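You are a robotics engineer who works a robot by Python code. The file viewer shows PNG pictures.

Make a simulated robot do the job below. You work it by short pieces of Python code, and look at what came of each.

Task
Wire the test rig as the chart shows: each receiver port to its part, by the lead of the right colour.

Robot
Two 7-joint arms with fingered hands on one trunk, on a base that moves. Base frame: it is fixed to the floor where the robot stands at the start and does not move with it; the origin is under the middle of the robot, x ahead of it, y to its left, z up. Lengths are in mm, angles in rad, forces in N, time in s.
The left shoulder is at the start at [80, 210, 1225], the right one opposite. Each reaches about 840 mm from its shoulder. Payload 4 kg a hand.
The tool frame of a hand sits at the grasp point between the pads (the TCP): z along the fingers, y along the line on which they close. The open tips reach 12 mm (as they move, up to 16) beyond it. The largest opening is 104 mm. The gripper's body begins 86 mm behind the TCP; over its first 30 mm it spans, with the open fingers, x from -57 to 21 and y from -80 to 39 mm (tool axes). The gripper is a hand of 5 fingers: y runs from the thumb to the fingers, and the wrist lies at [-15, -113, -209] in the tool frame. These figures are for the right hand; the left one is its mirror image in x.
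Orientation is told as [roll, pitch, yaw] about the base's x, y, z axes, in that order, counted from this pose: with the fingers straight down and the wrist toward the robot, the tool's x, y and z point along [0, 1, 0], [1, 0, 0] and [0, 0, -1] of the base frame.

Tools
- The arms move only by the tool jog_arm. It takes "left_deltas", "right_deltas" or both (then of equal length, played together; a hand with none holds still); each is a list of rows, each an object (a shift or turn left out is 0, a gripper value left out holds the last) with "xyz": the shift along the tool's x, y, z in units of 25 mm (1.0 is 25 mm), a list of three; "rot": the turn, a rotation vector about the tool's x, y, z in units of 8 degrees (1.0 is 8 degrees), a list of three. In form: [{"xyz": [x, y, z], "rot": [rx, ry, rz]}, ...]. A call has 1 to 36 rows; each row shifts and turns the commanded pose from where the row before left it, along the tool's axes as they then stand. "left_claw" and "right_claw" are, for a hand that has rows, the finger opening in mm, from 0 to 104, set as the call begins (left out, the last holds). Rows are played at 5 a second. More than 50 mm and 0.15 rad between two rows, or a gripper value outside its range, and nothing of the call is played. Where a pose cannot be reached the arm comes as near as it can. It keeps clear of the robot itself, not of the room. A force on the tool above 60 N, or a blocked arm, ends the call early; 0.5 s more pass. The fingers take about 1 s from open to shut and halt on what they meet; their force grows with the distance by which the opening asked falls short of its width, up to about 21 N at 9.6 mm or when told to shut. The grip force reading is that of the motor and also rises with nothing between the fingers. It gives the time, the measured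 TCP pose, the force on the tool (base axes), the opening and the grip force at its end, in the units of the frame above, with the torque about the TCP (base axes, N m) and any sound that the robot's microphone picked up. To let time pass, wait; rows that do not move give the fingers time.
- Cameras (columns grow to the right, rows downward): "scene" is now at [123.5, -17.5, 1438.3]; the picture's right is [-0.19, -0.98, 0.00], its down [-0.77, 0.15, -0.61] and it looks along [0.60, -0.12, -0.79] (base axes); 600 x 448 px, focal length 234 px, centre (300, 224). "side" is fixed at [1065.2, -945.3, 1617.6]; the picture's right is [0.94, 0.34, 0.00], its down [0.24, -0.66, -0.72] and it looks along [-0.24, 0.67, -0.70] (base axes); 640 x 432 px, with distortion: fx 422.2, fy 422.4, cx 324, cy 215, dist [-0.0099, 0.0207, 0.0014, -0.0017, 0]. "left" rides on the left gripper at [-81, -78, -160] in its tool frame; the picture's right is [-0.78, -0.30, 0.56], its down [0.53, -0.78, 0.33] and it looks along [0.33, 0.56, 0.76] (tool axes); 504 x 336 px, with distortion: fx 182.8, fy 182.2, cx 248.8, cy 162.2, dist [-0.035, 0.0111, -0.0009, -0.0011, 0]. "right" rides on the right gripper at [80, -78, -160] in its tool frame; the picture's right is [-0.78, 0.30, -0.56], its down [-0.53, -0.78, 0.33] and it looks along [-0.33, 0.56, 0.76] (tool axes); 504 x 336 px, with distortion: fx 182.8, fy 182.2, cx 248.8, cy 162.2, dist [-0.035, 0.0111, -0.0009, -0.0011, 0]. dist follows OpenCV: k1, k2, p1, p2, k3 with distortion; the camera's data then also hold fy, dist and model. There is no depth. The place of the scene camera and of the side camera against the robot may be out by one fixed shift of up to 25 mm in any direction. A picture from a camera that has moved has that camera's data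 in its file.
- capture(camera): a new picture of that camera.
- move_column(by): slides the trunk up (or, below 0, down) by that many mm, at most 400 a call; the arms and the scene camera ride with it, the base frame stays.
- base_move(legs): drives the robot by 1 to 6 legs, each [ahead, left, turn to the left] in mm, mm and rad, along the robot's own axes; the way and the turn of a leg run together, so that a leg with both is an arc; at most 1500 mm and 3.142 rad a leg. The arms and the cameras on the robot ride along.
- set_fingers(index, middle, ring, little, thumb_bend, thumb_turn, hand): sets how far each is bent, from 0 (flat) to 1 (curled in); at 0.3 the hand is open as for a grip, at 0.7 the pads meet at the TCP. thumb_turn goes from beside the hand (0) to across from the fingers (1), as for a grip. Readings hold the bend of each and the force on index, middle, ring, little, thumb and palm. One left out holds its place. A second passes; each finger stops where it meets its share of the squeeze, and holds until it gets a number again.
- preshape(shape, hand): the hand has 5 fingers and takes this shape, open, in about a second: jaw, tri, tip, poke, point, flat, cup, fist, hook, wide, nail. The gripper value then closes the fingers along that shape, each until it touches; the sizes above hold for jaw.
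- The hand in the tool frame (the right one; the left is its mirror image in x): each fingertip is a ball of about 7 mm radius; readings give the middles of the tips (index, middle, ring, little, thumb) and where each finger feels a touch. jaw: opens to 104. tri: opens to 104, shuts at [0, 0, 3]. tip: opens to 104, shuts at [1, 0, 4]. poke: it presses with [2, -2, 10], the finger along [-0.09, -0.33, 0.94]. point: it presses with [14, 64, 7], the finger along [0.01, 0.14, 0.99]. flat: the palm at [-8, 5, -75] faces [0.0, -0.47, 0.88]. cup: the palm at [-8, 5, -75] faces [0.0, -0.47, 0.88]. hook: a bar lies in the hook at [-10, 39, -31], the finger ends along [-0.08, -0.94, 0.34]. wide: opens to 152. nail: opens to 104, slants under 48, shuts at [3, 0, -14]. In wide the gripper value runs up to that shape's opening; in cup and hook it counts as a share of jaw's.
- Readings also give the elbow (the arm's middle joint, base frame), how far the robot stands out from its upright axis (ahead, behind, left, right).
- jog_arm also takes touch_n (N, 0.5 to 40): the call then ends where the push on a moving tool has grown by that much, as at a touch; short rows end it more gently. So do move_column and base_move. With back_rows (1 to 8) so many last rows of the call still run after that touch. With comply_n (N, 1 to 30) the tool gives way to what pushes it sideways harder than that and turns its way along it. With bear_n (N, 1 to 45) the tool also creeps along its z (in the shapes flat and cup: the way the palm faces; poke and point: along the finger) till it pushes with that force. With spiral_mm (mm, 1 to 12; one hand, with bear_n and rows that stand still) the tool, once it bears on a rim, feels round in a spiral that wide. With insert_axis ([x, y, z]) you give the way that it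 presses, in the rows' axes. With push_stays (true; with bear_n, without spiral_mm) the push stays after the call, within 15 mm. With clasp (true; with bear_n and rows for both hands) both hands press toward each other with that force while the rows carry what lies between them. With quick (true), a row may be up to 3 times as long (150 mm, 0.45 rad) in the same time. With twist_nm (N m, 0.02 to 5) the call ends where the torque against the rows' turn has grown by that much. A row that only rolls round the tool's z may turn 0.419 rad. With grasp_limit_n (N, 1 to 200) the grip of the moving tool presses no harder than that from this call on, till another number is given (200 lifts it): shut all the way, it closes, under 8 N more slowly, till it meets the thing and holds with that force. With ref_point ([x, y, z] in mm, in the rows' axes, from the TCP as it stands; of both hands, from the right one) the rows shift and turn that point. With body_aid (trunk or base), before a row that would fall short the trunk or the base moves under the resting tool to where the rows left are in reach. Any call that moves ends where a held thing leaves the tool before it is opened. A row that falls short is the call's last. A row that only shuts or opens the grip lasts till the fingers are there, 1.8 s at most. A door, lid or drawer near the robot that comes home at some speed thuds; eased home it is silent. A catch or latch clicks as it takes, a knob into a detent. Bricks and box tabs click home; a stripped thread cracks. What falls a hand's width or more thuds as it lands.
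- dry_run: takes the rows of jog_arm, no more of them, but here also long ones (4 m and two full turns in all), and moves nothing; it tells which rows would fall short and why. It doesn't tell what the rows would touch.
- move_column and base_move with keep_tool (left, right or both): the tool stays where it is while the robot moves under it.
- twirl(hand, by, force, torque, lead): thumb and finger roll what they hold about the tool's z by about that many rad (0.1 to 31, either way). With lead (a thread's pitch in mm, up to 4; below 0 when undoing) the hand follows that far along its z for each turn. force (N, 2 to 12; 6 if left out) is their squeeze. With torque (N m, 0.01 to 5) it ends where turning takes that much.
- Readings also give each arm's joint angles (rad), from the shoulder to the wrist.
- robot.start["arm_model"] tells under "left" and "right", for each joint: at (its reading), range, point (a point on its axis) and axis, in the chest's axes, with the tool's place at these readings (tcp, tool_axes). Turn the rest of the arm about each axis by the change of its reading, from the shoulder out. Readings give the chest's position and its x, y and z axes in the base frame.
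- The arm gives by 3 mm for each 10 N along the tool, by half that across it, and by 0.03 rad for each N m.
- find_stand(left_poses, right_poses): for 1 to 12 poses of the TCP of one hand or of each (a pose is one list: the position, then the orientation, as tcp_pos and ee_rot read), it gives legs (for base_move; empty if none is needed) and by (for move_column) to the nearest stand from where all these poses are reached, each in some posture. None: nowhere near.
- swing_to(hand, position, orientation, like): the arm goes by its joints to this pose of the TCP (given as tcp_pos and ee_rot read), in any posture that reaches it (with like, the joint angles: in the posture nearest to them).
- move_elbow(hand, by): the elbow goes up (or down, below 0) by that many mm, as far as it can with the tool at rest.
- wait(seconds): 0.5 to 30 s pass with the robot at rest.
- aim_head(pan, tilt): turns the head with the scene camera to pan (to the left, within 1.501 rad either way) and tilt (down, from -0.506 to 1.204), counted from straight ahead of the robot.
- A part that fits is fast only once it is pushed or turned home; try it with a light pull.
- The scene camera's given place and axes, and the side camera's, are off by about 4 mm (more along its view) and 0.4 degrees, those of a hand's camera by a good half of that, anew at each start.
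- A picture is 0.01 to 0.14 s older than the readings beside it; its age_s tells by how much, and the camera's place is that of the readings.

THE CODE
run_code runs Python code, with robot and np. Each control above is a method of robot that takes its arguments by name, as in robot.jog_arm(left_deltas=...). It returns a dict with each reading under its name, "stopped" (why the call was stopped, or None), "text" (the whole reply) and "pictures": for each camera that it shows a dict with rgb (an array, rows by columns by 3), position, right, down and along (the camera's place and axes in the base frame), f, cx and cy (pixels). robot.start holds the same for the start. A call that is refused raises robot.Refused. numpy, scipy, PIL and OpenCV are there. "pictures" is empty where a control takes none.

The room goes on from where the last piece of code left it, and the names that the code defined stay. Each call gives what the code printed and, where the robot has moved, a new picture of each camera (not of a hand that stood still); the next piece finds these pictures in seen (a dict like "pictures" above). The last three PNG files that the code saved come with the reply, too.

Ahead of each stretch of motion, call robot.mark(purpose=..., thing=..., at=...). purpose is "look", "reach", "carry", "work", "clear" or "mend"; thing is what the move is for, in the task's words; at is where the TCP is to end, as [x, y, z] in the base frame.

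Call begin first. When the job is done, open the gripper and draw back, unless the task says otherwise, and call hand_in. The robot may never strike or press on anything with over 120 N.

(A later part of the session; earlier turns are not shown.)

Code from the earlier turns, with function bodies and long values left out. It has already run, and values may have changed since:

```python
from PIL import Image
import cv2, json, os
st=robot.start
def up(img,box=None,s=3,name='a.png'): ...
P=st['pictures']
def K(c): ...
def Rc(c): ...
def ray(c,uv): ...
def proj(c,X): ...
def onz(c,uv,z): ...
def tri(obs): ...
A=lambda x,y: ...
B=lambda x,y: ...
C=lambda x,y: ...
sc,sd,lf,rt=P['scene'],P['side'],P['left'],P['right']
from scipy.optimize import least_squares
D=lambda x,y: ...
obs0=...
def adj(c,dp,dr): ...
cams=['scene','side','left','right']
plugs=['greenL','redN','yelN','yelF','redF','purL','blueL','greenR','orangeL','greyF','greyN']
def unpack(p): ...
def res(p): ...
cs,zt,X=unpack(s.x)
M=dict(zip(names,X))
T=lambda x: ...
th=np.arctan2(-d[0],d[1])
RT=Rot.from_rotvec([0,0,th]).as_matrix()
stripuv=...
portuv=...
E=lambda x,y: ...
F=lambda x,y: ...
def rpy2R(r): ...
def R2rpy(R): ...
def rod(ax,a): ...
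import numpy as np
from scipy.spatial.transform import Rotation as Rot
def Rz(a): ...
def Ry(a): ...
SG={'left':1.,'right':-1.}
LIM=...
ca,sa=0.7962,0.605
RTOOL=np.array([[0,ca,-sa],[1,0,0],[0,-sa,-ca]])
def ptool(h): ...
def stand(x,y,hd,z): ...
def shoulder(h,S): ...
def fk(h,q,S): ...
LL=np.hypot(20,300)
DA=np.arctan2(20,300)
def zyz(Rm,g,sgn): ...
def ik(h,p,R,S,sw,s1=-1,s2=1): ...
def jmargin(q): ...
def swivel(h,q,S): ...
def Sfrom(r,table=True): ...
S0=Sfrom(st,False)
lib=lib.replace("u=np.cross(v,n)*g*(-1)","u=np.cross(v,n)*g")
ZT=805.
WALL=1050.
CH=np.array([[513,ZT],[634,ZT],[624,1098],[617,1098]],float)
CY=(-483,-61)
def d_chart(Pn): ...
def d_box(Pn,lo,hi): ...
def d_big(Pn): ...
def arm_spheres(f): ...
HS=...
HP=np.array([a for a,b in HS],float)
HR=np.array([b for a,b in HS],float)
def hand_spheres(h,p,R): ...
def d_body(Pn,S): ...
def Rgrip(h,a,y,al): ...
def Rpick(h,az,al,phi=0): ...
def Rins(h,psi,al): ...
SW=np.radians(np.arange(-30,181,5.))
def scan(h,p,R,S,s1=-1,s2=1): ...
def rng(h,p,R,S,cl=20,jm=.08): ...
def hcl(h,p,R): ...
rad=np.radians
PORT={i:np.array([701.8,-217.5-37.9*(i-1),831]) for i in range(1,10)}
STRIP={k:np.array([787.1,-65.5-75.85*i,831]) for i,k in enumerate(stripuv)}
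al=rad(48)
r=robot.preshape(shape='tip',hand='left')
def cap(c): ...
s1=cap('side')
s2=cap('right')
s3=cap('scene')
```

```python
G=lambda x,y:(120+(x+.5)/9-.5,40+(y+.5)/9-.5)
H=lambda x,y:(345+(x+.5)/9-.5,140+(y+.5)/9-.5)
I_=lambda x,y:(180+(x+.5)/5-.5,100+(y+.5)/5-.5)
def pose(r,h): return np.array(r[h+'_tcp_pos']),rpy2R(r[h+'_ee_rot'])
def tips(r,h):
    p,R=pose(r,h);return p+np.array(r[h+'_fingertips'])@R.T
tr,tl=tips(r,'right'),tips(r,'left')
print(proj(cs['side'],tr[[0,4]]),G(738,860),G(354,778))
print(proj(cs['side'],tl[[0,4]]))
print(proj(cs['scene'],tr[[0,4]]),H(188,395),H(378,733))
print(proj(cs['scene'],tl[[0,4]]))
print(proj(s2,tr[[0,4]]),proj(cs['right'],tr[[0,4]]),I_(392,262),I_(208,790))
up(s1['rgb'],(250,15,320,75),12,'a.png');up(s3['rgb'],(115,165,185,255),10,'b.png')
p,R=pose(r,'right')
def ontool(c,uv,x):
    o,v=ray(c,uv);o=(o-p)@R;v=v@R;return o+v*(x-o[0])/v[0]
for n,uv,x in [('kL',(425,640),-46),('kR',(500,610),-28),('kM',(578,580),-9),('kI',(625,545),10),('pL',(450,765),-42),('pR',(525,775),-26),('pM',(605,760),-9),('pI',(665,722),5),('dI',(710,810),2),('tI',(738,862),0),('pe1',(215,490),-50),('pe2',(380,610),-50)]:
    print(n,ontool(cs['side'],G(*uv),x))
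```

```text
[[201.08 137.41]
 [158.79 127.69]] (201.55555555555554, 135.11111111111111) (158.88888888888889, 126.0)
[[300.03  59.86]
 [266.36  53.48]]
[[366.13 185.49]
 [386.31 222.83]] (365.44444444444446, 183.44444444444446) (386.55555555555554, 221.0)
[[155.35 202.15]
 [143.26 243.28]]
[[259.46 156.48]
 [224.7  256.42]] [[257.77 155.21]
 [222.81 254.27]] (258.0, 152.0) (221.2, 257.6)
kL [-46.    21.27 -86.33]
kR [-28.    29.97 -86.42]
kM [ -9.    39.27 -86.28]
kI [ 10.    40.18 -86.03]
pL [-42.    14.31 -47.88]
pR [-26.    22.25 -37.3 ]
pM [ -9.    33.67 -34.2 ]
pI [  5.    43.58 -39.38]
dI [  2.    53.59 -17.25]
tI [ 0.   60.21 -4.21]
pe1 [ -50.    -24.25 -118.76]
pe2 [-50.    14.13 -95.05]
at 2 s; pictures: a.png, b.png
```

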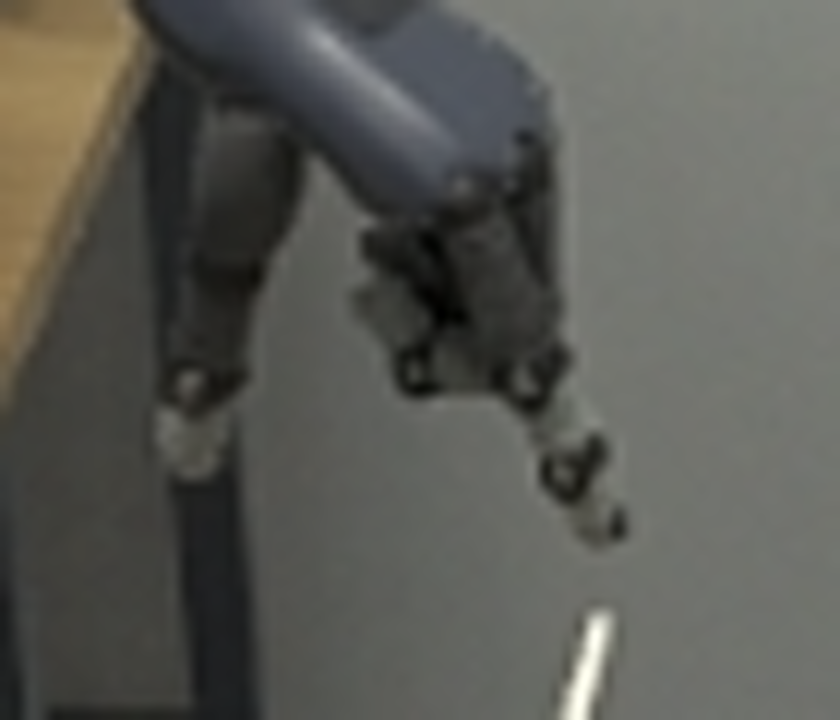

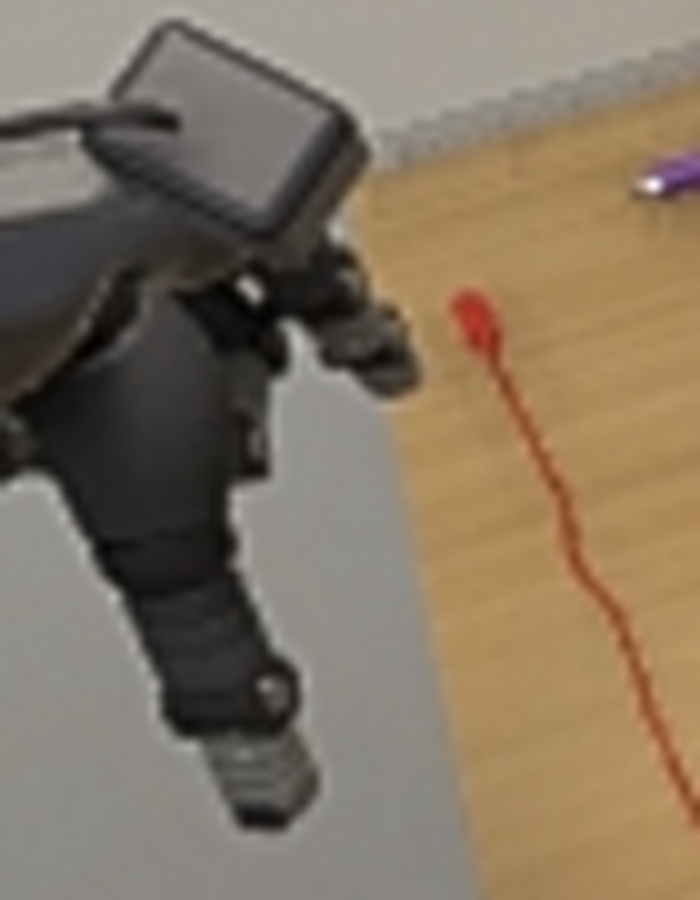

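```python
CAL={c:np.zeros(6) for c in cams}   # shift (camera axes; scene/side: base axes), rotation mrad (camera axes)
def fix(c,name,cal=None):
    q=(cal or CAL)[name];R=Rc(c);c2=dict(c)
    c2['position']=np.array(c['position'])+(q[:3] if name in('scene','side') else R.T@q[:3])
    c2['right'],c2['down'],c2['along']=Rot.from_rotvec(q[3:]*1e-3).as_matrix()@R
    return c2
def meta(c): return {k:v for k,v in c.items() if k!='rgb'}
OBS=[(n,c,meta(P[c]),np.array(uv,float),.45) for n in obs0 for c,uv in obs0[n] if not(n=='FAN' and c!='side')]
OBS+=[(k,'side',meta(sd),np.array(B(*v)),.25) for k,v in stripuv.items() if k not in('BATTERY','MOTOR','FAN')]+[(k,'side',meta(sd),np.array(B(*v)),.25) for k,v in portuv.items()]
KN=[(tr[0],'side',meta(s1),G(738,860),.5),(tr[4],'side',meta(s1),G(354,778),.5),(tl[0],'side',meta(s1),(299.5,58.0),.5),(tl[4],'side',meta(s1),(265.4,52.0),.5),
(tr[0],'scene',meta(s3),H(188,395),.6),(tr[4],'scene',meta(s3),H(378,733),.6),(tl[0],'scene',meta(s3),(153.35,201.35),.6),(tl[4],'scene',meta(s3),(141.55,243.05),.6),
(tr[0],'right',meta(s2),I_(392,262),1.5),(tr[4],'right',meta(s2),I_(208,790),1.5)]
SK=list(stripuv)
def sockets(g):
    Rt=Rz(g[0]*1e-3);o={}
    for i,k in enumerate(SK): o[k]=Rt@np.array([g[1],g[2]-g[4]*(i-4),g[3]])
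    for i in range(1,10): o[i]=Rt@np.array([g[5],g[6]-g[8]*(i-5),g[7]])
    return o
GP=np.array([th*1e3,787,-369,826,76,702,-369,826,38.]);ZTOBS=[]
def fproj(c,X):
    Xc=Rc(c)@(X-c['position']);x,y=Xc[:2]/Xc[2];d=c.get('dist')
    if d is not None:
        r2=x*x+y*y;k=1+d[0]*r2+d[1]*r2*r2
        x,y=x*k+2*d[2]*x*y+d[3]*(r2+2*x*x),y*k+d[2]*(r2+2*y*y)+2*d[3]*x*y
    return np.array([c['f']*x+c['cx'],c.get('fy',c['f'])*y+c['cy']])
def BA(verbose=True):
    global CAL,GP,zt,M,SOCK
    free=[n for n in dict.fromkeys(o[0] for o in OBS) if n not in SK and not isinstance(n,int)]
    X0=np.array([M[n] if n in M else tri([(fix(o[2],o[1]),o[3]) for o in OBS if o[0]==n])[0] for n in free])
    def un(p): return {c:p[6*i:6*i+6] for i,c in enumerate(cams)},p[24:33],p[33],dict(zip(free,p[34:].reshape(-1,3)))
    def res(p):
        cal,g,z,Xs=un(p);Xs.update(sockets(g));r=[];cache={}
        def fc(c,m):
            k=(c,tuple(m['position']),tuple(m['along']))
            if k not in cache: cache[k]=fix(m,c,cal)
            return cache[k]
        for n,c,m,uv,s in OBS: r+=list((fproj(fc(c,m),Xs[n])-uv)/s)
        for X,c,m,uv,s in KN: r+=list((fproj(fc(c,m),X)-uv)/s)
        for n in plugs: r.append((Xs[n][2]-z-7.5)/.7)
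        r.append((Xs['tablecornerFL'][2]-z)/.7);r.append((g[3]-g[7])/1.5);r.append((g[2]-g[6])/1.)
        for v,s in ZTOBS: r.append((z-v)/s)
        for c in cams:
            q=cal[c]
            r+=list(q[:3]/(14 if c in('scene','side') else 1.7))+list(q[3:]/(5 if c in('scene','side') else 3))
        r+=list((cal['scene'][:3]-cal['side'][:3])/5)
        return np.array(r)
    p0=np.r_[np.concatenate([CAL[c] for c in cams]),GP,zt,X0.ravel()]
    s=least_squares(res,p0,loss='soft_l1',max_nfev=25)
    CAL,GP,zt,Xs=un(s.x);M.update(Xs);SOCK=sockets(GP)
    if verbose: print('cost',round(s.cost,1),'n',len(s.fun),'zt',round(zt,1),'rig',GP,'\n',CAL)
    return s
s=BA()
th=GP[0]*1e-3;RT=Rz(th)
for n in ['tablecornerFL','chartTL','chartTR','chartBR','chartBL','chartBackL','plateNL','plateFL']+plugs: print(n,T(M[n]).round(1),end='; ')
```

```text
cost 31.0 n 209 zt 801.0 rig [ 292.2   789.41 -368.08  826.35   76.01  703.64 -368.12  826.26   37.96] 
 {'scene': array([ 6.65,  5.68,  5.17, -8.7 , -5.54,  0.07]), 'side': array([ 5.76,  4.03,  6.65, -1.29, -4.29,  4.8 ]), 'left': array([ 1.71, -0.25,  4.88, -0.72, -0.73, -2.06]), 'right': array([ 1.17,  2.7 ,  3.07,  3.03, -4.55,  0.33])}
tablecornerFL [425.7 152.  801.3]; chartTL [ 624.2  -64.9 1092.6]; chartTR [ 618.8 -483.  1092.2]; chartBR [ 513.3 -481.3  803.8]; chartBL [516.5 -62.2 805.9]; chartBackL [635.8 -64.2 804.2]; plateNL [665.8 -10.1 805.6]; plateFL [880.9  -9.7 809.5]; greenL [456.5  91.2 808.4]; redN [511.4  69.3 808.5]; yelN [495.8   8.8 808.4]; yelF [914.1  10.3 808.7]; redF [928.3 118.2 808.3]; purL [975.6  30.4 808.6]; blueL [ 921.7 -209.9  808.5]; greenR [ 460.5 -327.7  808.7]; orangeL [ 451.7 -431.8  808.7]; greyF [ 934.6 -785.5  808.2]; greyN [ 513.1 -784.9  808.3];
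at 2 s; pictures: none, as the robot has not moved
```

```python
ZT=801.
CH=np.array([[513,ZT],[636,ZT],[626,1094],[618,1094]],float);CY=(-484,-61)
PORT={i:T(SOCK[i]) for i in range(1,10)};STRIP={k:T(SOCK[k]) for k in SK};SO={**PORT,**STRIP}
def seg(a,b,r,n): return [(tuple(np.array(a)+(np.array(b)-np.array(a))*t),r) for t in np.linspace(0,1,n)]
HS=[((-15,-113+.605*t,-209+.796*t),r) for t,r in((35,42),(60,38),(80,34))]+[((82,-81,-165),21),((50,-85,-175),12)]
HS+=[((x,y,z),16) for x in(-42,-17,7) for y,z in((-25,-115),(-2,-100),(20,-86))]
HS+=seg((3,-22,-90),(1,-26,-60),17,3)+seg((1,-27,-45),(0,-26,-20),9,3)
for k_,p_,d_,t_ in [((-46,19,-80),(-42,12,-41),(-38,-7,-44),(-36,-9,-61)),((-28,27,-80),(-26,19,-31),(-25,-5,-35),(-25,-7,-55)),((-9,32,-79),(-9,25,-25),(-9,-2,-26),(-9,-4,-47))]:
    HS+=seg(k_,p_,9,5)+seg(p_,d_,8,3)[1:]+[(t_,7)]
HS+=seg((10,33,-79),(5,36,-30),9,5)+[((3,28,-11),8)]
NB=len(HS)
HS+=[((0,-15,3),7),((1,15,4),7)]
HP=np.array([a for a,b in HS],float);HR=np.array([b for a,b in HS],float)
PIN=np.array([0.5,0,3.5])
def tcp_of(h,c,R): return np.array(c)-R@(PIN*np.array([1 if h=='right' else -1,1,1]))
def best(h,c,R,S): return rng(h,tcp_of(h,c,R),R,S,cl=20,jm=.12)
al=rad(48)
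for S_ in [(130,-118,0,1330),(100,-118,0,1300),(60,-118,0,1260),(100,-118,0,1400),(170,-118,0,1400),(30,-100,0,1225)]:
    S=stand(*S_)
    print(S_,best('left',[456,91,808.5],Rpick('left',rad(90),al),S),'|',best('right',[460,-328,808.5],Rpick('right',rad(-90),al),S),'|',best('right',[430,-320,900],Rins('right',0,al),S),'|',best('right',[430,-320,900],Rins('right',rad(35),al),S))
for h,c,az in (('left',[456,91,808.5],90),('right',[460,-328,808.5],-90)):
    R=Rpick(h,rad(az),al);Pn,rs=hand_spheres(h,tcp_of(h,c,R),R);print(hcl(h,tcp_of(h,c,R),R),np.sort(Pn[:,2]-rs-ZT)[:6])
Sn=Sfrom(r);print(Sn,[np.degrees(swivel(h,r[h+'_joint angles'],Sn)) for h in('left','right')])
```

```text
(130, -118, 0, 1330) +[75..130 c137] -[75..90 c128] | +[75..130 c137] -[75..85 c127] | none | +[50..85 c124] -[50..85 c124]
(100, -118, 0, 1300) +[60..135 c139] -[60..85 c132] | +[55..135 c137] -[55..80 c129] | none | +[-15..90 c126] -[-15..95 c126]
(60, -118, 0, 1260) +[40..140 c139] -[40..140 c139] | +[35..140 c137] -[35..140 c137] | +[65..90 c214] -[80..90 c214] | +[-10..95 c126] -[-10..110 c126]
(100, -118, 0, 1400) +[50..135 c115] -[50..85 c106] | +[50..135 c116] -[50..85 c106] | none | +[-30..85 c122] -[-30..85 c122]
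(170, -118, 0, 1400) +[100..125 c112] | +[95..125 c112] -[95..95 c112] | none | +[55..65 c118] -[55..65 c118]
(30, -100, 0, 1225) +[20..145 c139] -[20..145 c139] | +[25..135 c137] -[25..135 c137] | +[-30..105 c212] -[85..105 c215] | +[0..95 c126] -[0..120 c126]
82.55081686314158 [-0.21  1.21  7.34 14.6  17.57 22.59]
15.967498012408445 [-0.21  1.21  7.34 14.6  17.57 22.59]
(array([   2.94,   -2.03, 1224.5 ]), array([[ 0.96,  0.29,  0.  ],
       [-0.29,  0.96, -0.  ],
       [-0.  ,  0.  ,  1.  ]])) [np.float64(4.233449391853547), np.float64(28.169531640778775)]
at 2 s; pictures: none, as the robot has not moved
```

```python
from scipy.interpolate import PchipInterpolator
CUR=r;LOG=[]
def mir(h): return np.array([1 if h=='right' else -1,1,1.])
def cur(h,r=None):
    p,R=pose(r or CUR,h);p,R=RT.T@p,RT.T@R
    return p+R@(PIN*mir(h)),R
def W(c): return (RT@np.array(c,float)).round(1).tolist()
def mark(purpose,thing,c): robot.mark(purpose=purpose,thing=thing,at=W(c))
def plen(keys,v,w):
    return np.r_[0,np.cumsum([max(np.linalg.norm(np.array(b[0])-a[0])/v,Rot.from_matrix(a[1].T@b[1]).magnitude()/w,1e-3) for a,b in zip(keys,keys[1:])])]
def path(keys,v=32,w=.125,n=None,ramp=2):
    s=plen(keys,v,w)
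    if n is None: n=int(np.ceil(s[-1]+ramp))
    k=np.arange(n)+.5;vel=np.minimum(1,np.minimum(k,n-k)/max(ramp,1e-6));u=np.cumsum(vel)/vel.sum()*s[-1]
    Pp=PchipInterpolator(s,np.array([a[0] for a in keys],float))(u)
    Q=Rot.from_matrix([a[1] for a in keys]).as_quat()
    for i in range(1,len(Q)):
        if Q[i]@Q[i-1]<0: Q[i]*=-1
    if len(keys)==2:
        rv=Rot.from_matrix(keys[0][1].T@keys[1][1]).as_rotvec();Rs=[keys[0][1]@Rot.from_rotvec(rv*x/s[-1]).as_matrix() for x in u]
    else: Rs=Rot.from_quat(PchipInterpolator(s,Q)(u)).as_matrix()
    return list(zip(Pp,Rs))
def mkpath(h,keys,n=None,start=None,**k):
    st_=start or cur(h);keys=[st_]+[(np.array(a,float),b) for a,b in keys]
    while True:
        pa=path(keys,n=n,**k);rw=rows(h,pa,st_)
        if max(np.linalg.norm(x['xyz']) for x in rw)*25<48 and max(np.linalg.norm(x['rot']) for x in rw)*rad(8)<.147: return pa
        n=len(pa)+1
def rows(h,pa,start=None):
    c,R=start or cur(h);p=tcp_of(h,c,R);out=[]
    for c2,R2 in pa:
        p2=tcp_of(h,c2,R2)
        out.append({'xyz':(R.T@(p2-p)/25).round(5).tolist(),'rot':(Rot.from_matrix(R.T@R2).as_rotvec()/rad(8)).round(5).tolist()});p,R=p2,R2
    return out
def jac(h,q,S):
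    f=fk(h,np.vstack([q,q+1e-5*np.eye(7)]),S)
    return f['p'][0],f['R'][0],np.vstack([(f['p'][1:]-f['p'][0]).T/1e-5/1000,Rot.from_matrix(f['R'][1:]@f['R'][0].T).as_rotvec().T/1e-5])
def simq(h,pa,q0=None,S=None):
    S=S or Sfrom(CUR);q=np.array(q0 if q0 is not None else CUR[h+'_joint angles'],float);out=[]
    for c,R in pa:
        p=tcp_of(h,c,R)
        for it in range(8):
            p0,R0_,J=jac(h,q,S);e=np.r_[(p-p0)/1000,Rot.from_matrix(R@R0_.T).as_rotvec()]*(.5 if it<4 else 1)
            act=np.ones(7)
            for _ in range(3):
                Jw=J*act;dq=Jw.T@np.linalg.solve(Jw@Jw.T+1e-5*np.eye(6),e)
                bad=((q+dq<LIM[:,0]-.01)&(dq<0))|((q+dq>LIM[:,1]+.01)&(dq>0))
                if not bad.any(): break
                act[bad]=0
            q=q+dq*min(1,.3/max(abs(dq).max(),1e-9))
        out.append(q.copy())
    return np.array(out)
def check(h,pa,q0=None,S=None,every=3):
    S=S or Sfrom(CUR);Q=simq(h,pa,q0,S);f=fk(h,Q,S);Pn,rs=arm_spheres(f);ca_=(d_big(Pn)-rs).min(-1)
    hc=np.array([hcl(h,tcp_of(h,c,R),R) for c,R in pa]);er=np.linalg.norm(f['p']-np.array([tcp_of(h,c,R) for c,R in pa]),axis=1)
    print(h,'n',len(pa),'armcl',int(ca_.min()),'handcl',int(hc.min()),'jm',jmargin(Q).min().round(2),'err',er.max().round(1),'sw',[int(np.degrees(swivel(h,q,S))) for q in Q[::-every][::-1]],'qend',Q[-1])
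    return Q
def report(r,hs):
    for h in hs:
        c,R=cur(h,r);S=Sfrom(r);q=np.array(r[h+'_joint angles']);Pn,rs=arm_spheres(fk(h,q,S))
        print(h,'c',c.round(1),'sw',int(np.degrees(swivel(h,q,S))),'q',q,'armcl',int((d_big(Pn)-rs).min()),'F',(RT.T@np.array(r[h+'_ft_force'])).round(1),'w',r[h+'_grip_width'],'ff',r[h+'_finger_force'])
    extra=[l for l in r['text'].split('\n') if not l.startswith(('left_','right_','clock','trunk travel','robot x','stands out','chest','head pan'))]
    if r['stopped'] or extra: print('STOP',r['stopped'],extra)
def do(r,hs=(),tag=None):
    global CUR
    LOG.append((tag,{k:v for k,v in CUR.items() if k!='pictures'},{k:v for k,v in r.items() if k!='pictures'}));CUR=r;report(r,hs);return r
def run(left=None,right=None,**kw):
    ps={h:p for h,p in(('left',left),('right',right)) if p is not None};n=max(len(p) for p in ps.values())
    rw={h:rows(h,p)+[{'xyz':[0,0,0]}]*(n-len(p)) for h,p in ps.items()}
    m=int(np.ceil(n/36));ln=int(np.ceil(n/m))
    for i in range(0,n,ln):
        r=robot.jog_arm(**{h+'_deltas':x[i:i+ln] for h,x in rw.items()},**kw)
        do(r,list(ps) if (i+ln>=n or r['stopped']) else (),{h:p[i:i+ln] for h,p in ps.items()})
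        if r['stopped']: break
    for h,p in ps.items():
        c,R=cur(h);print('  err',(c-p[-1][0]).round(1),np.degrees(Rot.from_matrix(R@p[-1][1].T).as_rotvec()).round(1))
    return r
def capT(name):
    c=fix(cap(name),name);c['raw']=None
    return c
def ov(c,name,center,half=40,s=10,pts=(),lines=()):
    u,v=fproj(c,RT@np.array(center,float));Hh,Ww=c['rgb'].shape[:2]
    hx,hy=half if isinstance(half,tuple) else (half,half)
    x0=int(np.clip(u-hx,0,Ww-2*hx));y0=int(np.clip(v-hy,0,Hh-2*hy))
    im=cv2.resize(c['rgb'][y0:y0+2*hy,x0:x0+2*hx],None,fx=s,fy=s,interpolation=cv2.INTER_CUBIC).copy()
    f=lambda X:tuple(int(round(a)) for a in (fproj(c,RT@np.array(X,float))-[x0,y0]+.5)*s-.5)
    for X in pts: cv2.drawMarker(im,f(X),(255,0,255),cv2.MARKER_CROSS,9,1)
    for L_ in lines: cv2.polylines(im,[np.array([f(X) for X in L_],np.int32)],False,(0,255,255),1)
    if name: Image.fromarray(im).save(name)
    return im,(lambda x,y:(x0+(x+.5)/s-.5,y0+(y+.5)/s-.5))
Sn=Sfrom(CUR)
print(best('left',[456,91,808.5],Rpick('left',rad(90),al),Sn),'|',best('right',[460,-328,808.5],Rpick('right',rad(-90),al),Sn))
for n_,tip_,rear_,c_ in (('gR',D(533,524),D(487,511),'right'),('gL',C(592,1076),C(648,1020),'left'),('gR',A(768,563),A(730,576),'scene'),('gL',A(200,824),A(250,801),'scene')):
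    a=T(onz(fix(P[c_],c_),tip_,808.5));b=T(onz(fix(P[c_],c_),rear_,808.5));print(n_,a,b,np.degrees(np.arctan2(*(a-b)[1::-1])))
Rr=Rpick('right',rad(-90),al)
pa=mkpath('right',[([440,-330,900],Rr),([458,-326,840],Rr)]);Q=check('right',pa)
print(robot.dry_run(right_deltas=rows('right',pa))['text'])
```

```text
+[5..145 c139] -[5..145 c139] | +[0..140 c135] -[40..140 c135]
gR [ 459.97 -346.76  808.5 ] [ 460.98 -313.1   808.5 ] -91.71560653499554
gL [456.2  111.06 808.5 ] [458.16  75.66 808.5 ] 93.17610066630891
gR [ 457.06 -346.21  808.5 ] [ 460.54 -311.85  808.5 ] -95.79105832244697
gL [454.16 111.06 808.5 ] [454.4   77.37 808.5 ] 90.3915930078085
right n 15 armcl 151 handcl 28 jm 0.01 err 0.0 sw [34, 45, 55, 59, 62] qend [ 0.58  0.65 -1.57  1.54 -0.36 -1.46  0.46]
every row is in reach
right fingertips at the last pose, as now bent (base frame): [[589.0, -163.0, 842.0], [520.0, -151.0, 881.0], [519.0, -157.0, 899.0], [518.0, -159.0, 911.0], [476.0, -197.0, 842.0]]
at 2 s; pictures: scene, side
```

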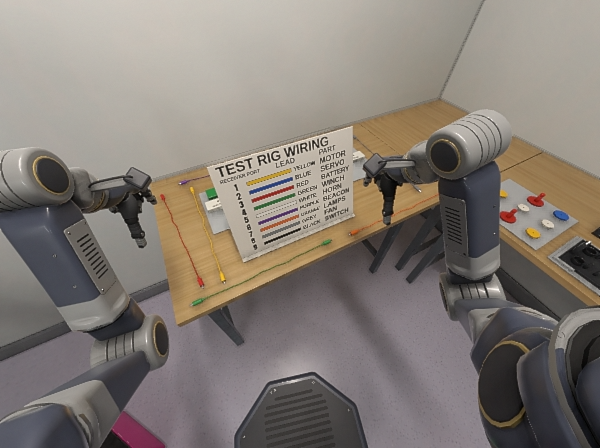

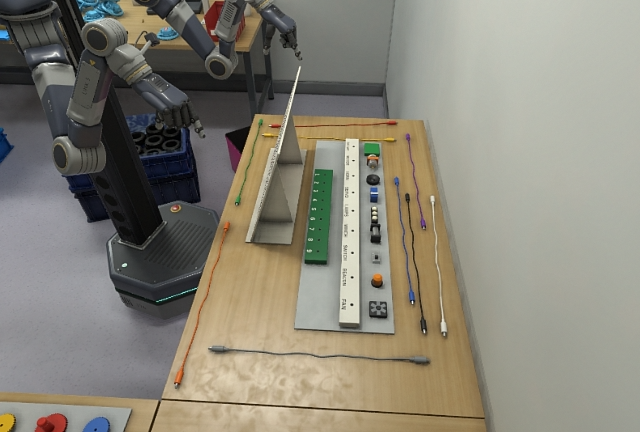

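```python
Rr=Rpick('right',rad(-93),al)
mark('reach','green lead',[460,-325,808.5])
pa=mkpath('right',[([440,-330,900],Rr),([460,-325,835],Rr)]);Q=check('right',pa)
r=run(right=pa,right_claw=32)
print(r['right_fingertips'],r['right_bend'],list(r['pictures']))
c=fix(cap('right'),'right');im,U=ov(c,'a.png',[460,-328,815],(50,35),10,pts=[[460,-346,808.5],[460.5,-312.5,808.5]]+[T(x) for x in tips(r,'right')[[0,4]]])
```

```text
right n 15 armcl 142 handcl 23 jm 0.01 err 0.0 sw [34, 46, 56, 61, 63] qend [ 0.51  0.67 -1.54  1.49 -0.35 -1.5   0.51]
right c [ 460.5 -325.   836.6] sw 65 q [ 0.52  0.69 -1.57  1.5  -0.32 -1.51  0.53] armcl 145 F [ 1.1 -0.8 -0.1] w 30.4 ff 0.1
STOP None ["right joints allow a turn about the tool's z of: [1.92, -2.618]"]
  err [ 0.5 -0.   1.6] [ 0.3  0.  -0.3]
[[-0.1, 22.7, 4.2], [-9.4, -4.4, -46.7], [-25.0, -6.6, -55.3], [-35.8, -8.7, -62.4], [-0.4, -24.4, 2.6]] [0.57, 0.93, 0.95, 0.96, 0.58, 1.0] []
at 6 s; pictures: scene, right, side, a.png
```

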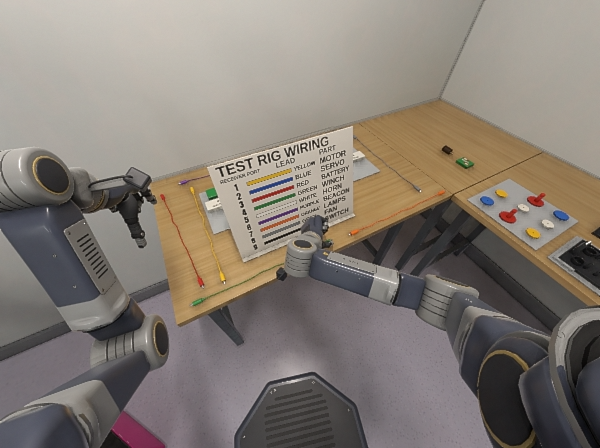

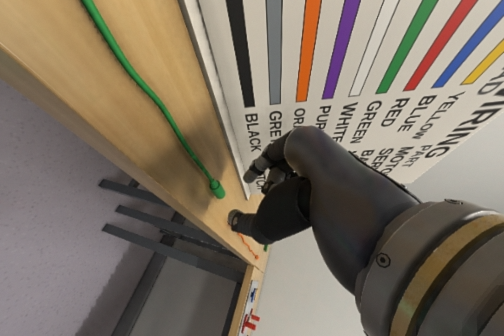

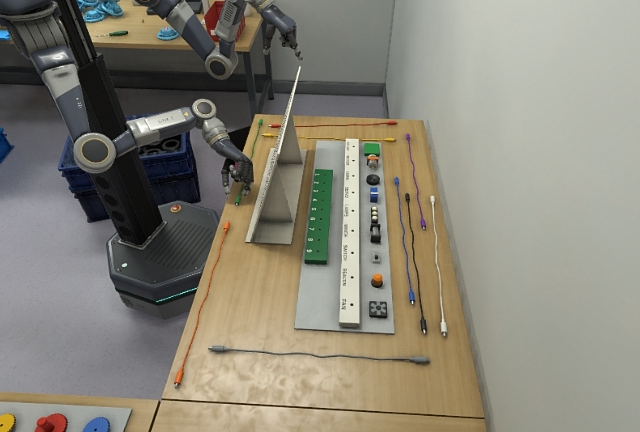

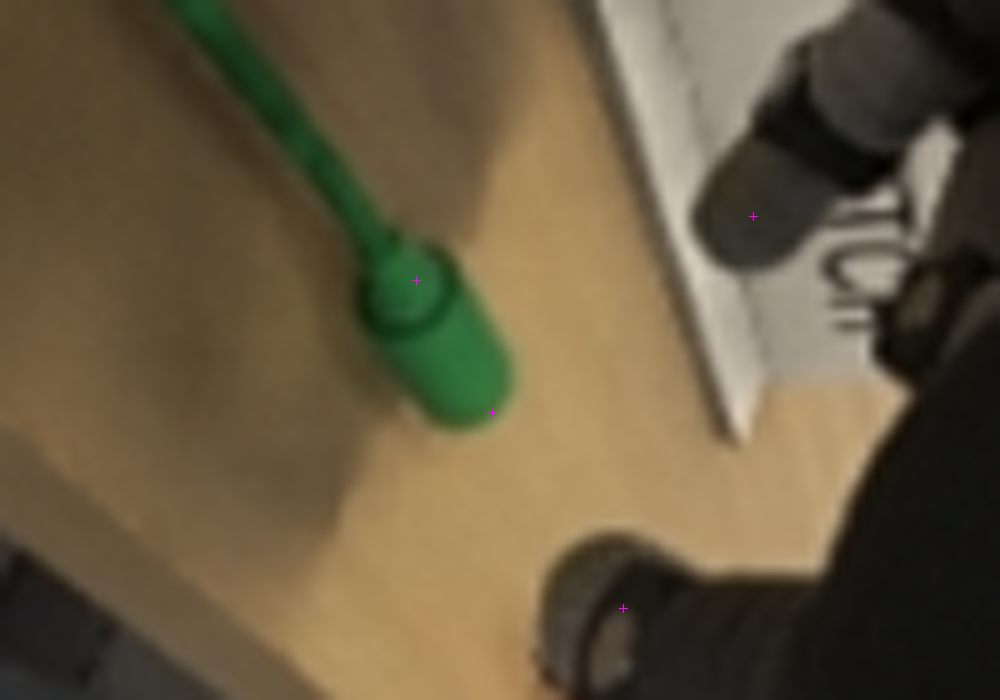

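```python
def circ(c,a,r,n=24):
    a=np.array(a,float);u=np.cross(a,[.3,.5,.8]);u/=np.linalg.norm(u);v=np.cross(a,u)
    return [np.array(c)+r*(np.cos(t)*u+np.sin(t)*v) for t in np.linspace(0,2*np.pi,n+1)]
PR,PL,PINL,PINR=6.,26.,10.,2.5
def wire(rear,a):
    rear=np.array(rear,float);a=np.array(a,float)
    return [circ(rear,a,PR),circ(rear+a*PL,a,PR),circ(rear+a*(PL+PINL),a,PINR)]
def azv(d): return np.array([np.cos(rad(d)),np.sin(rad(d)),0])
a=T(onz(c,U(408,288),807));b=T(onz(c,U(464,380),807));print(a,b,np.linalg.norm(a-b))
o=np.array(c['position']);print(np.linalg.norm(np.cross(ray(c,U(366,318))[1],ray(c,U(452,262))[1]))*np.linalg.norm(RT@a-o))
cl=fix(P['left'],'left')
for n_,p1,p2,p3,w1,w2 in (('yel',(661,826),(710,873),(730,890),(676,862),(695,841)),('red',(541,893),(585,933),(605,948),(553,924),(573,903)),('grn',(646,1022),(603,1064),(590,1077),(613,1033),(636,1056))):
    q=[T(onz(cl,C(*x),807)) for x in(p1,p2,p3)]
    print(n_,q,np.linalg.norm(q[1]-q[0]),np.linalg.norm(q[2]-q[1]),np.linalg.norm(np.cross(ray(cl,C(*w1))[1],ray(cl,C(*w2))[1]))*np.linalg.norm(RT@q[1]-cl['position']))
d=(b-a)/np.linalg.norm(b-a)
im1,_=ov(c,None,[460,-328,808],20,12,lines=wire(a,d))
sdn=fix(cap('side'),'side')
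im2,_=ov(sdn,None,[460,-328,808],20,12,lines=wire(a,d))
im3,_=ov(cl,None,[496,9,808],20,12,lines=wire([509,9.5,807],azv(182)))
Image.fromarray(np.hstack([im1,im2,im3])).save('a.png')
```

```text
[ 460.37 -314.71  807.  ] [ 460.32 -337.92  807.  ] 23.216395872130125
10.533849557804572
yel [array([509.87,   7.21, 807.  ]), array([483.16,   9.51, 807.  ]), array([473.53,   9.67, 807.  ])] 26.81065104959003 9.632954162384314 12.726429133323528
red [array([524.14,  69.29, 807.  ]), array([498.89,  68.06, 807.  ]), array([489.03,  66.48, 807.  ])] 25.278171213180524 9.992061278850025 13.939141477794289
grn [array([458.1 ,  77.06, 807.  ]), array([456.86, 103.98, 807.  ]), array([456.39, 112.33, 807.  ])] 26.9506829181139 8.358934750397182 11.638362011357051
at 6 s; pictures: a.png
```

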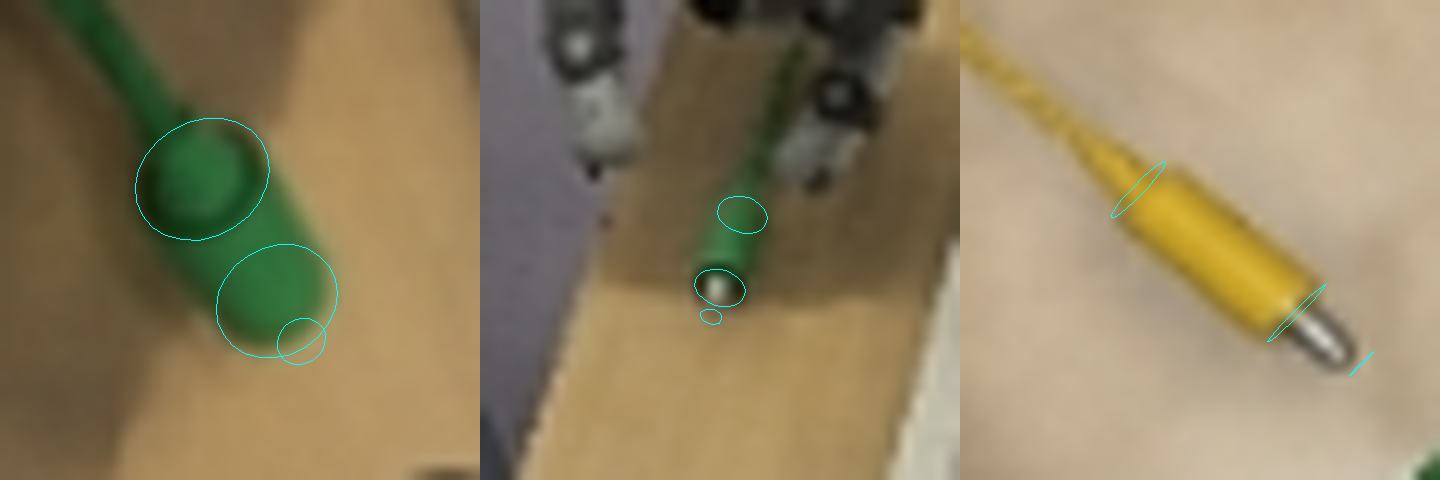

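```python
PR,PL,PINL,PINR=5.75,25.,9.5,2.6
_report=report
def report(r,hs):
    for h in hs:
        c,R=cur(h,r);S=Sfrom(r);q=np.array(r[h+'_joint angles']);Pn,rs=arm_spheres(fk(h,q,S))
        print(h,'c',c.round(1),'sw',int(np.degrees(swivel(h,q,S))),'jm',jmargin(q).round(2),'armcl',int((d_big(Pn)-rs).min()),'F',(RT.T@np.array(r[h+'_ft_force'])).round(1),'w',r[h+'_grip_width'],'ff',r[h+'_finger_force'])
    extra=[l for l in r['text'].split('\n') if not l.startswith(('left_','right_','clock','trunk travel','robot x','stands out','chest','head pan')) and 'joints allow' not in l]
    if r['stopped'] or extra: print('NOTE',r['stopped'],extra)
Rr=Rpick('right',rad(-91),al)
tg=np.array([460.6,-322.5,0])
pa=mkpath('right',[(tg+[0,0,813],Rr)],v=10)+[(tg+[0,0,z],Rr) for z in np.arange(812,803,-.7)]
r=run(right=pa,touch_n=2.5)
print(r['right_finger forces'],r['right_fingertips'],T(tips(r,'right'))[[0,4]])
```

```text
right c [ 459.8 -322.9  808.3] sw 66 jm 0.58 armcl 122 F [-0.7 -0.3  0.2] w 30.7 ff 0.0
NOTE stopped in row 14 (right hand): the force on the tool changed by as much as was asked; the commanded pose now lies on the row's line, as far along as the tool got ["stopped in row 14 (right hand): the force on the tool changed by as much as was asked; the commanded pose now lies on the row's line, as far along as the tool got"]
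  err [-0.8 -0.4  4.7] [-0.1  0.1  0.2]
[0.0, 0.0, 0.1, 0.1, 0.3, 0.1] [[-0.1, 22.7, 4.2], [-9.4, -4.4, -46.7], [-25.0, -6.6, -55.3], [-35.8, -8.7, -62.4], [-0.4, -24.4, 2.6]] [[ 482.48 -324.14  808.25]
 [ 435.4  -322.53  809.59]]
at 9 s; pictures: scene, right, side
```

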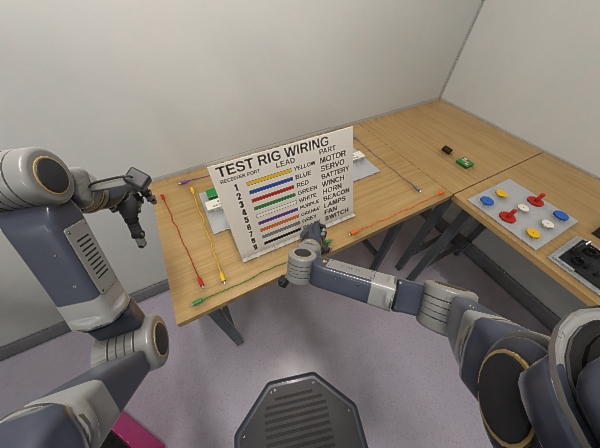

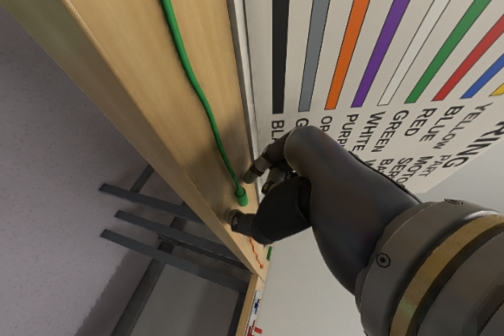

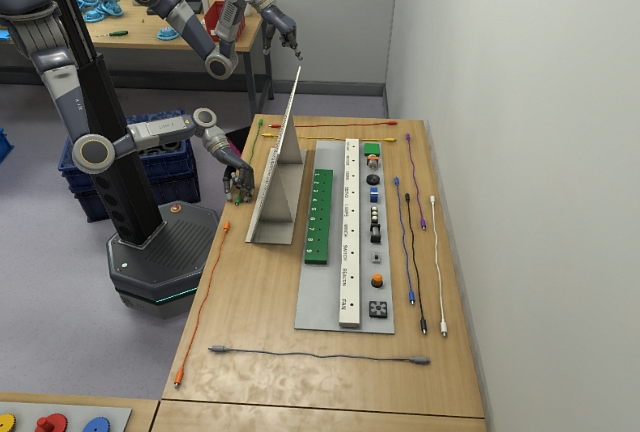

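```python
Z=[{'xyz':[0,0,0]}]
r=do(robot.jog_arm(right_deltas=Z,right_claw=0),['right'])
print(r['right_finger forces'],r['right_fingertips'],T(tips(r,'right'))[[0,4]])
print([k for k in r if 'touch' in k])
c=fix(cap('right'),'right');cc,R=cur('right')
im1,_=ov(c,None,cc,25,12,lines=wire([460.4,-313.5,806.8],azv(-91)),pts=T(tips(r,'right'))[[0,4]])
sdn=fix(cap('side'),'side')
im2,_=ov(sdn,None,cc,25,12,lines=wire([460.4,-313.5,806.8],azv(-91)))
Image.fromarray(np.hstack([im1,im2])).save('a.png')
```

```text
right c [ 461.5 -323.6  807.6] sw 66 jm 0.58 armcl 123 F [ 1.3 -0.9  2.1] w 11.7 ff 0.2
[2.4, 0.0, 0.0, 0.0, 0.4, 0.0] [[0.7, 14.2, 5.4], [-9.4, -4.4, -46.7], [-25.0, -6.6, -55.3], [-35.8, -8.7, -62.4], [0.4, -15.9, 3.8]] [[ 475.65 -325.1   806.19]
 [ 445.56 -323.71  807.45]]
['right_touch']
at 10 s; pictures: scene, right, side, a.png
```

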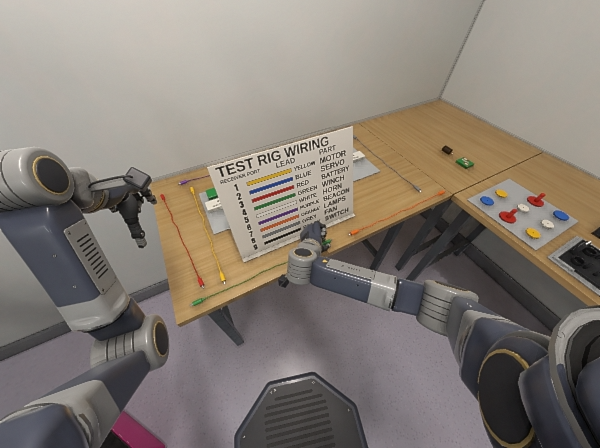

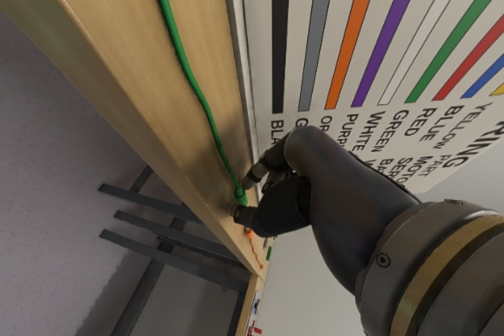

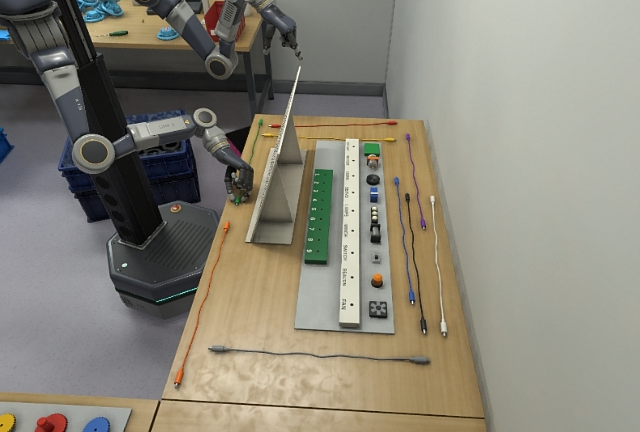

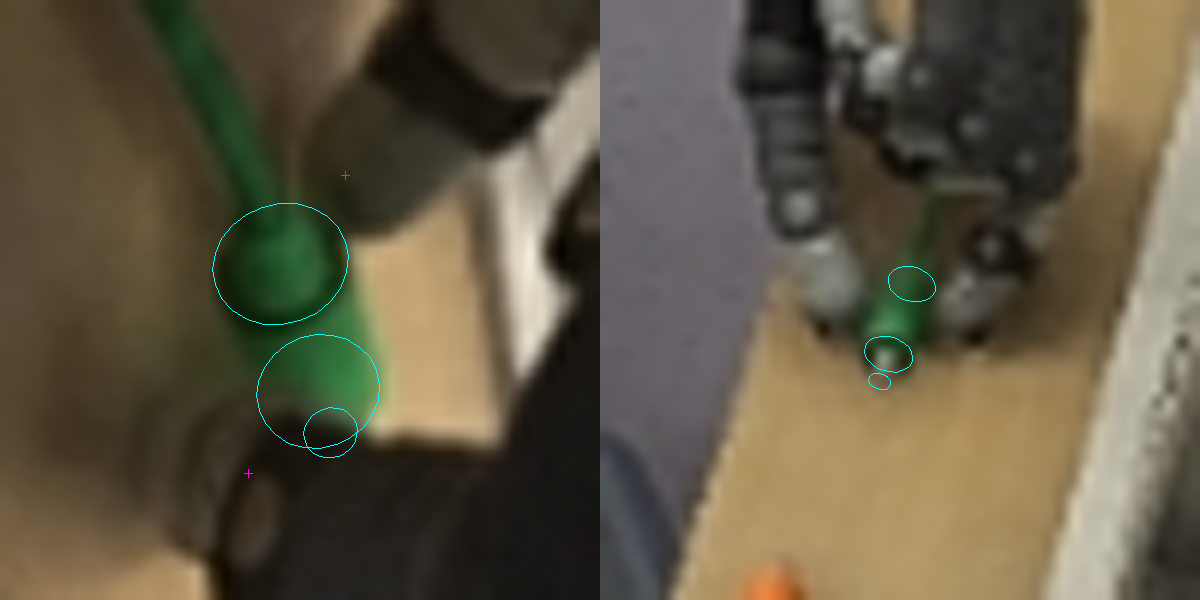

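```python
print(r['right_touch'])
r=do(robot.wait(seconds=0.5),['right'])
print(r['right_finger forces'],r['right_fingertips'],T(tips(r,'right'))[[0,4]],r['right_touch'])
c=fix(cap('right'),'right');cc,R=cur('right')
im1,_=ov(c,None,cc,25,12,lines=wire([460.4,-313.5,806.8],azv(-91)),pts=T(tips(r,'right'))[[0,4]])
sdn=fix(cap('side'),'side')
im2,_=ov(sdn,None,cc,25,12,lines=wire([460.4,-313.5,806.8],azv(-91)))
Image.fromarray(np.hstack([im1,im2])).save('a.png')
```

```text
[[2.5, 17.4, 12.8], None, None, None, None]
right c [ 461.2 -323.6  808. ] sw 66 jm 0.58 armcl 123 F [ 0.7 -0.9  1.6] w 1.9 ff 21.1
[7.7, 0.0, 0.0, 0.0, 5.8, 0.0] [[1.4, 9.2, 4.9], [-9.2, -4.6, -48.1], [-25.3, -7.2, -55.9], [-35.8, -8.7, -62.4], [0.2, -13.2, 3.7]] [[ 470.37 -324.14  806.4 ]
 [ 447.97 -323.7   808.08]] [[2.2, 6.2, 6.7], None, None, None, [1.0, -7.7, 3.2]]
at 11 s; pictures: scene, right, side, a.png
```

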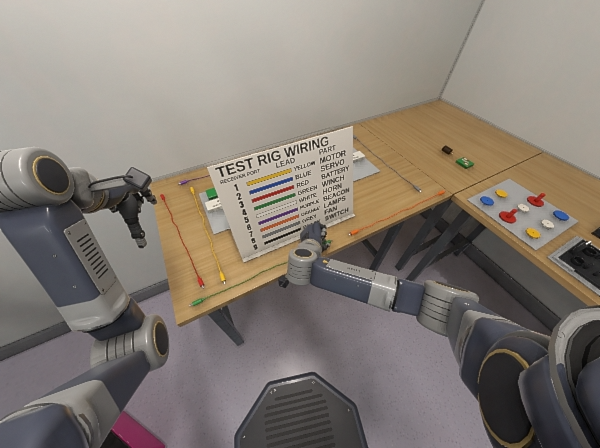

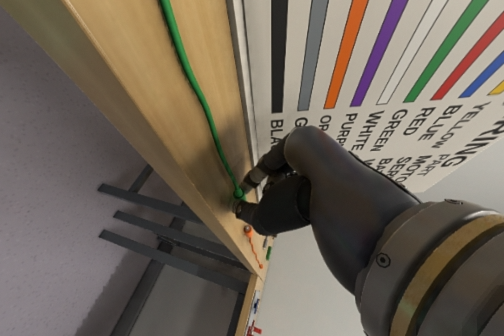

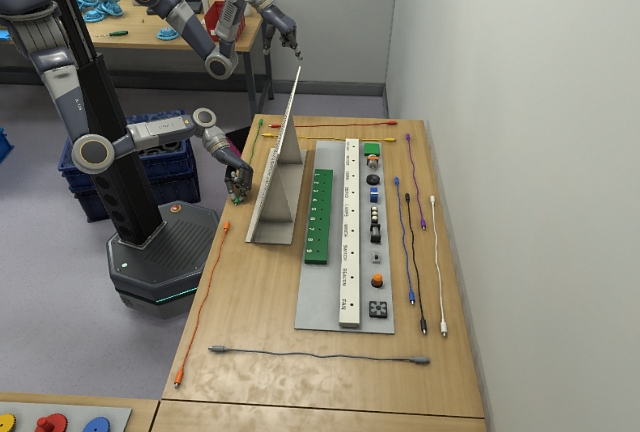

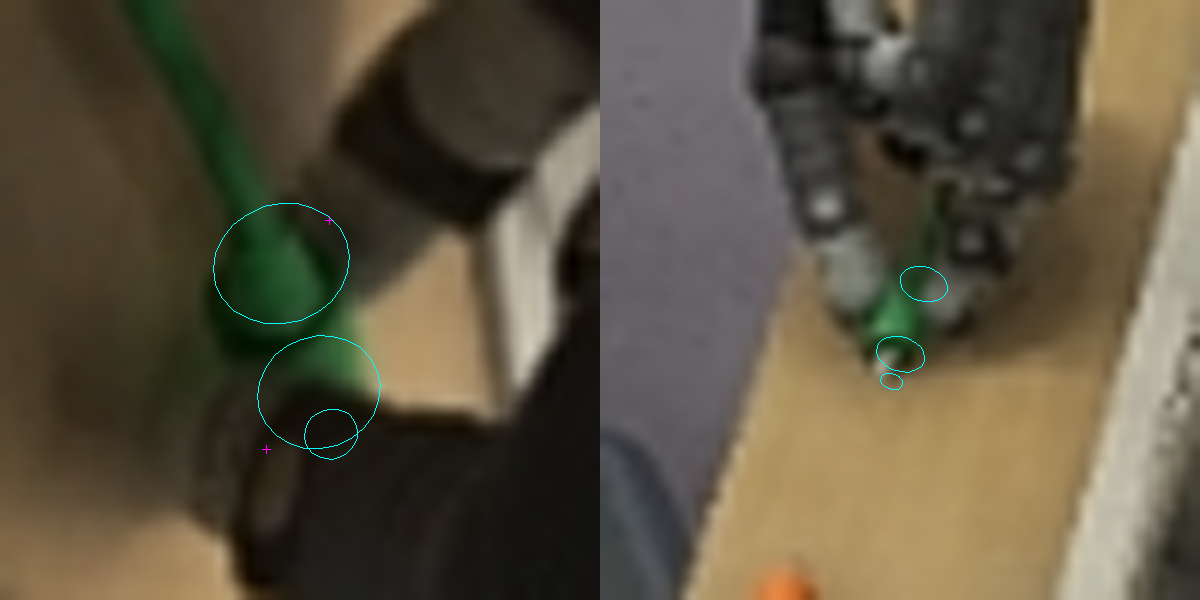

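```python
Rr2=Rins('right',rad(15),al)
cc,R=cur('right')
pr=mkpath('right',[(cc+[-1,2,22],R),([440,-255,865],Rr2)],w=.12)
Rl=Rpick('left',rad(92),al)
pl_=mkpath('left',[([470,88,900],Rl),([457,86,832],Rl)],n=len(pr)+3)
Qr=check('right',pr);Ql=check('left',pl_)
def gap(pl_,Ql,pr,Qr,S=None):
    S=S or Sfrom(CUR);o=[]
    for i in range(max(len(pl_),len(pr))):
        Z_=[]
        for h,pa,Q in(('left',pl_,Ql),('right',pr,Qr)):
            j=min(i,len(pa)-1);a,ra=arm_spheres(fk(h,Q[j],S));b,rb=hand_spheres(h,tcp_of(h,*pa[j]),pa[j][1]);Z_.append((np.vstack([a,b]),np.r_[ra,rb]))
        o.append((np.linalg.norm(Z_[0][0][:,None]-Z_[1][0][None],axis=-1)-Z_[0][1][:,None]-Z_[1][1][None]).min())
    return int(min(o))
print(gap(pl_,Ql,pr,Qr))
mark('reach','green lead',[457,86,808.5])
r=run(left=pl_,right=pr,left_claw=30)
print(r['right_finger forces'],r['right_fingertips'],r['right_touch'])
c=fix(cap('right'),'right');cc,R=cur('right');cl=fix(cap('left'),'left');sdn=fix(cap('side'),'side')
w0=wire(cc+R[:,1]*-1.8+[0,0,10],[0,0,-1])
im1,_=ov(c,None,cc,20,12,lines=w0)
im2,_=ov(sdn,None,cc,20,12,lines=w0)
im3,U=ov(cl,None,[457,88,807],20,12,lines=wire([458,77.5,806.3],azv(92)))
Image.fromarray(np.hstack([im1,im2,im3])).save('a.png')
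```

```text
right n 23 armcl 126 handcl 16 jm 0.52 err 0.0 sw [66, 64, 60, 54, 46, 39, 32, 28] qend [ 0.83  0.65 -1.01  1.25  1.42 -1.29 -0.3 ]
left n 26 armcl 157 handcl 81 jm -0.01 err 0.0 sw [6, 39, 69, 90, 104, 112, 115, 117, 119] qend [ 0.26  1.22 -2.14  1.55  0.69 -1.93  1.58]
53
left c [456.4  85.  830.5] sw 127 jm 0.13 armcl 160 F [ 0.6 -1.2 -0.3] w 33.2 ff 0.0
right c [ 439.6 -254.8  863.6] sw 27 jm 0.71 armcl 159 F [-0.4 -1.   0.5] w 4.1 ff 9.9
  err [-0.6 -1.  -1.5] [ 0.  -0.1 -0. ]
  err [-0.4  0.2 -1.4] [ 0.  -0.3 -0.2]
[9.8, 0.0, 0.0, 0.1, 9.7, 0.1] [[1.5, 9.4, 4.9], [-8.5, -2.2, -58.7], [-24.5, -4.2, -65.7], [-37.7, -5.8, -70.6], [1.5, -12.3, 3.2]] [[0.8, 4.1, 4.7], None, None, None, [0.2, -7.1, 3.7]]
at 17 s; pictures: scene, right, left, side, a.png
```

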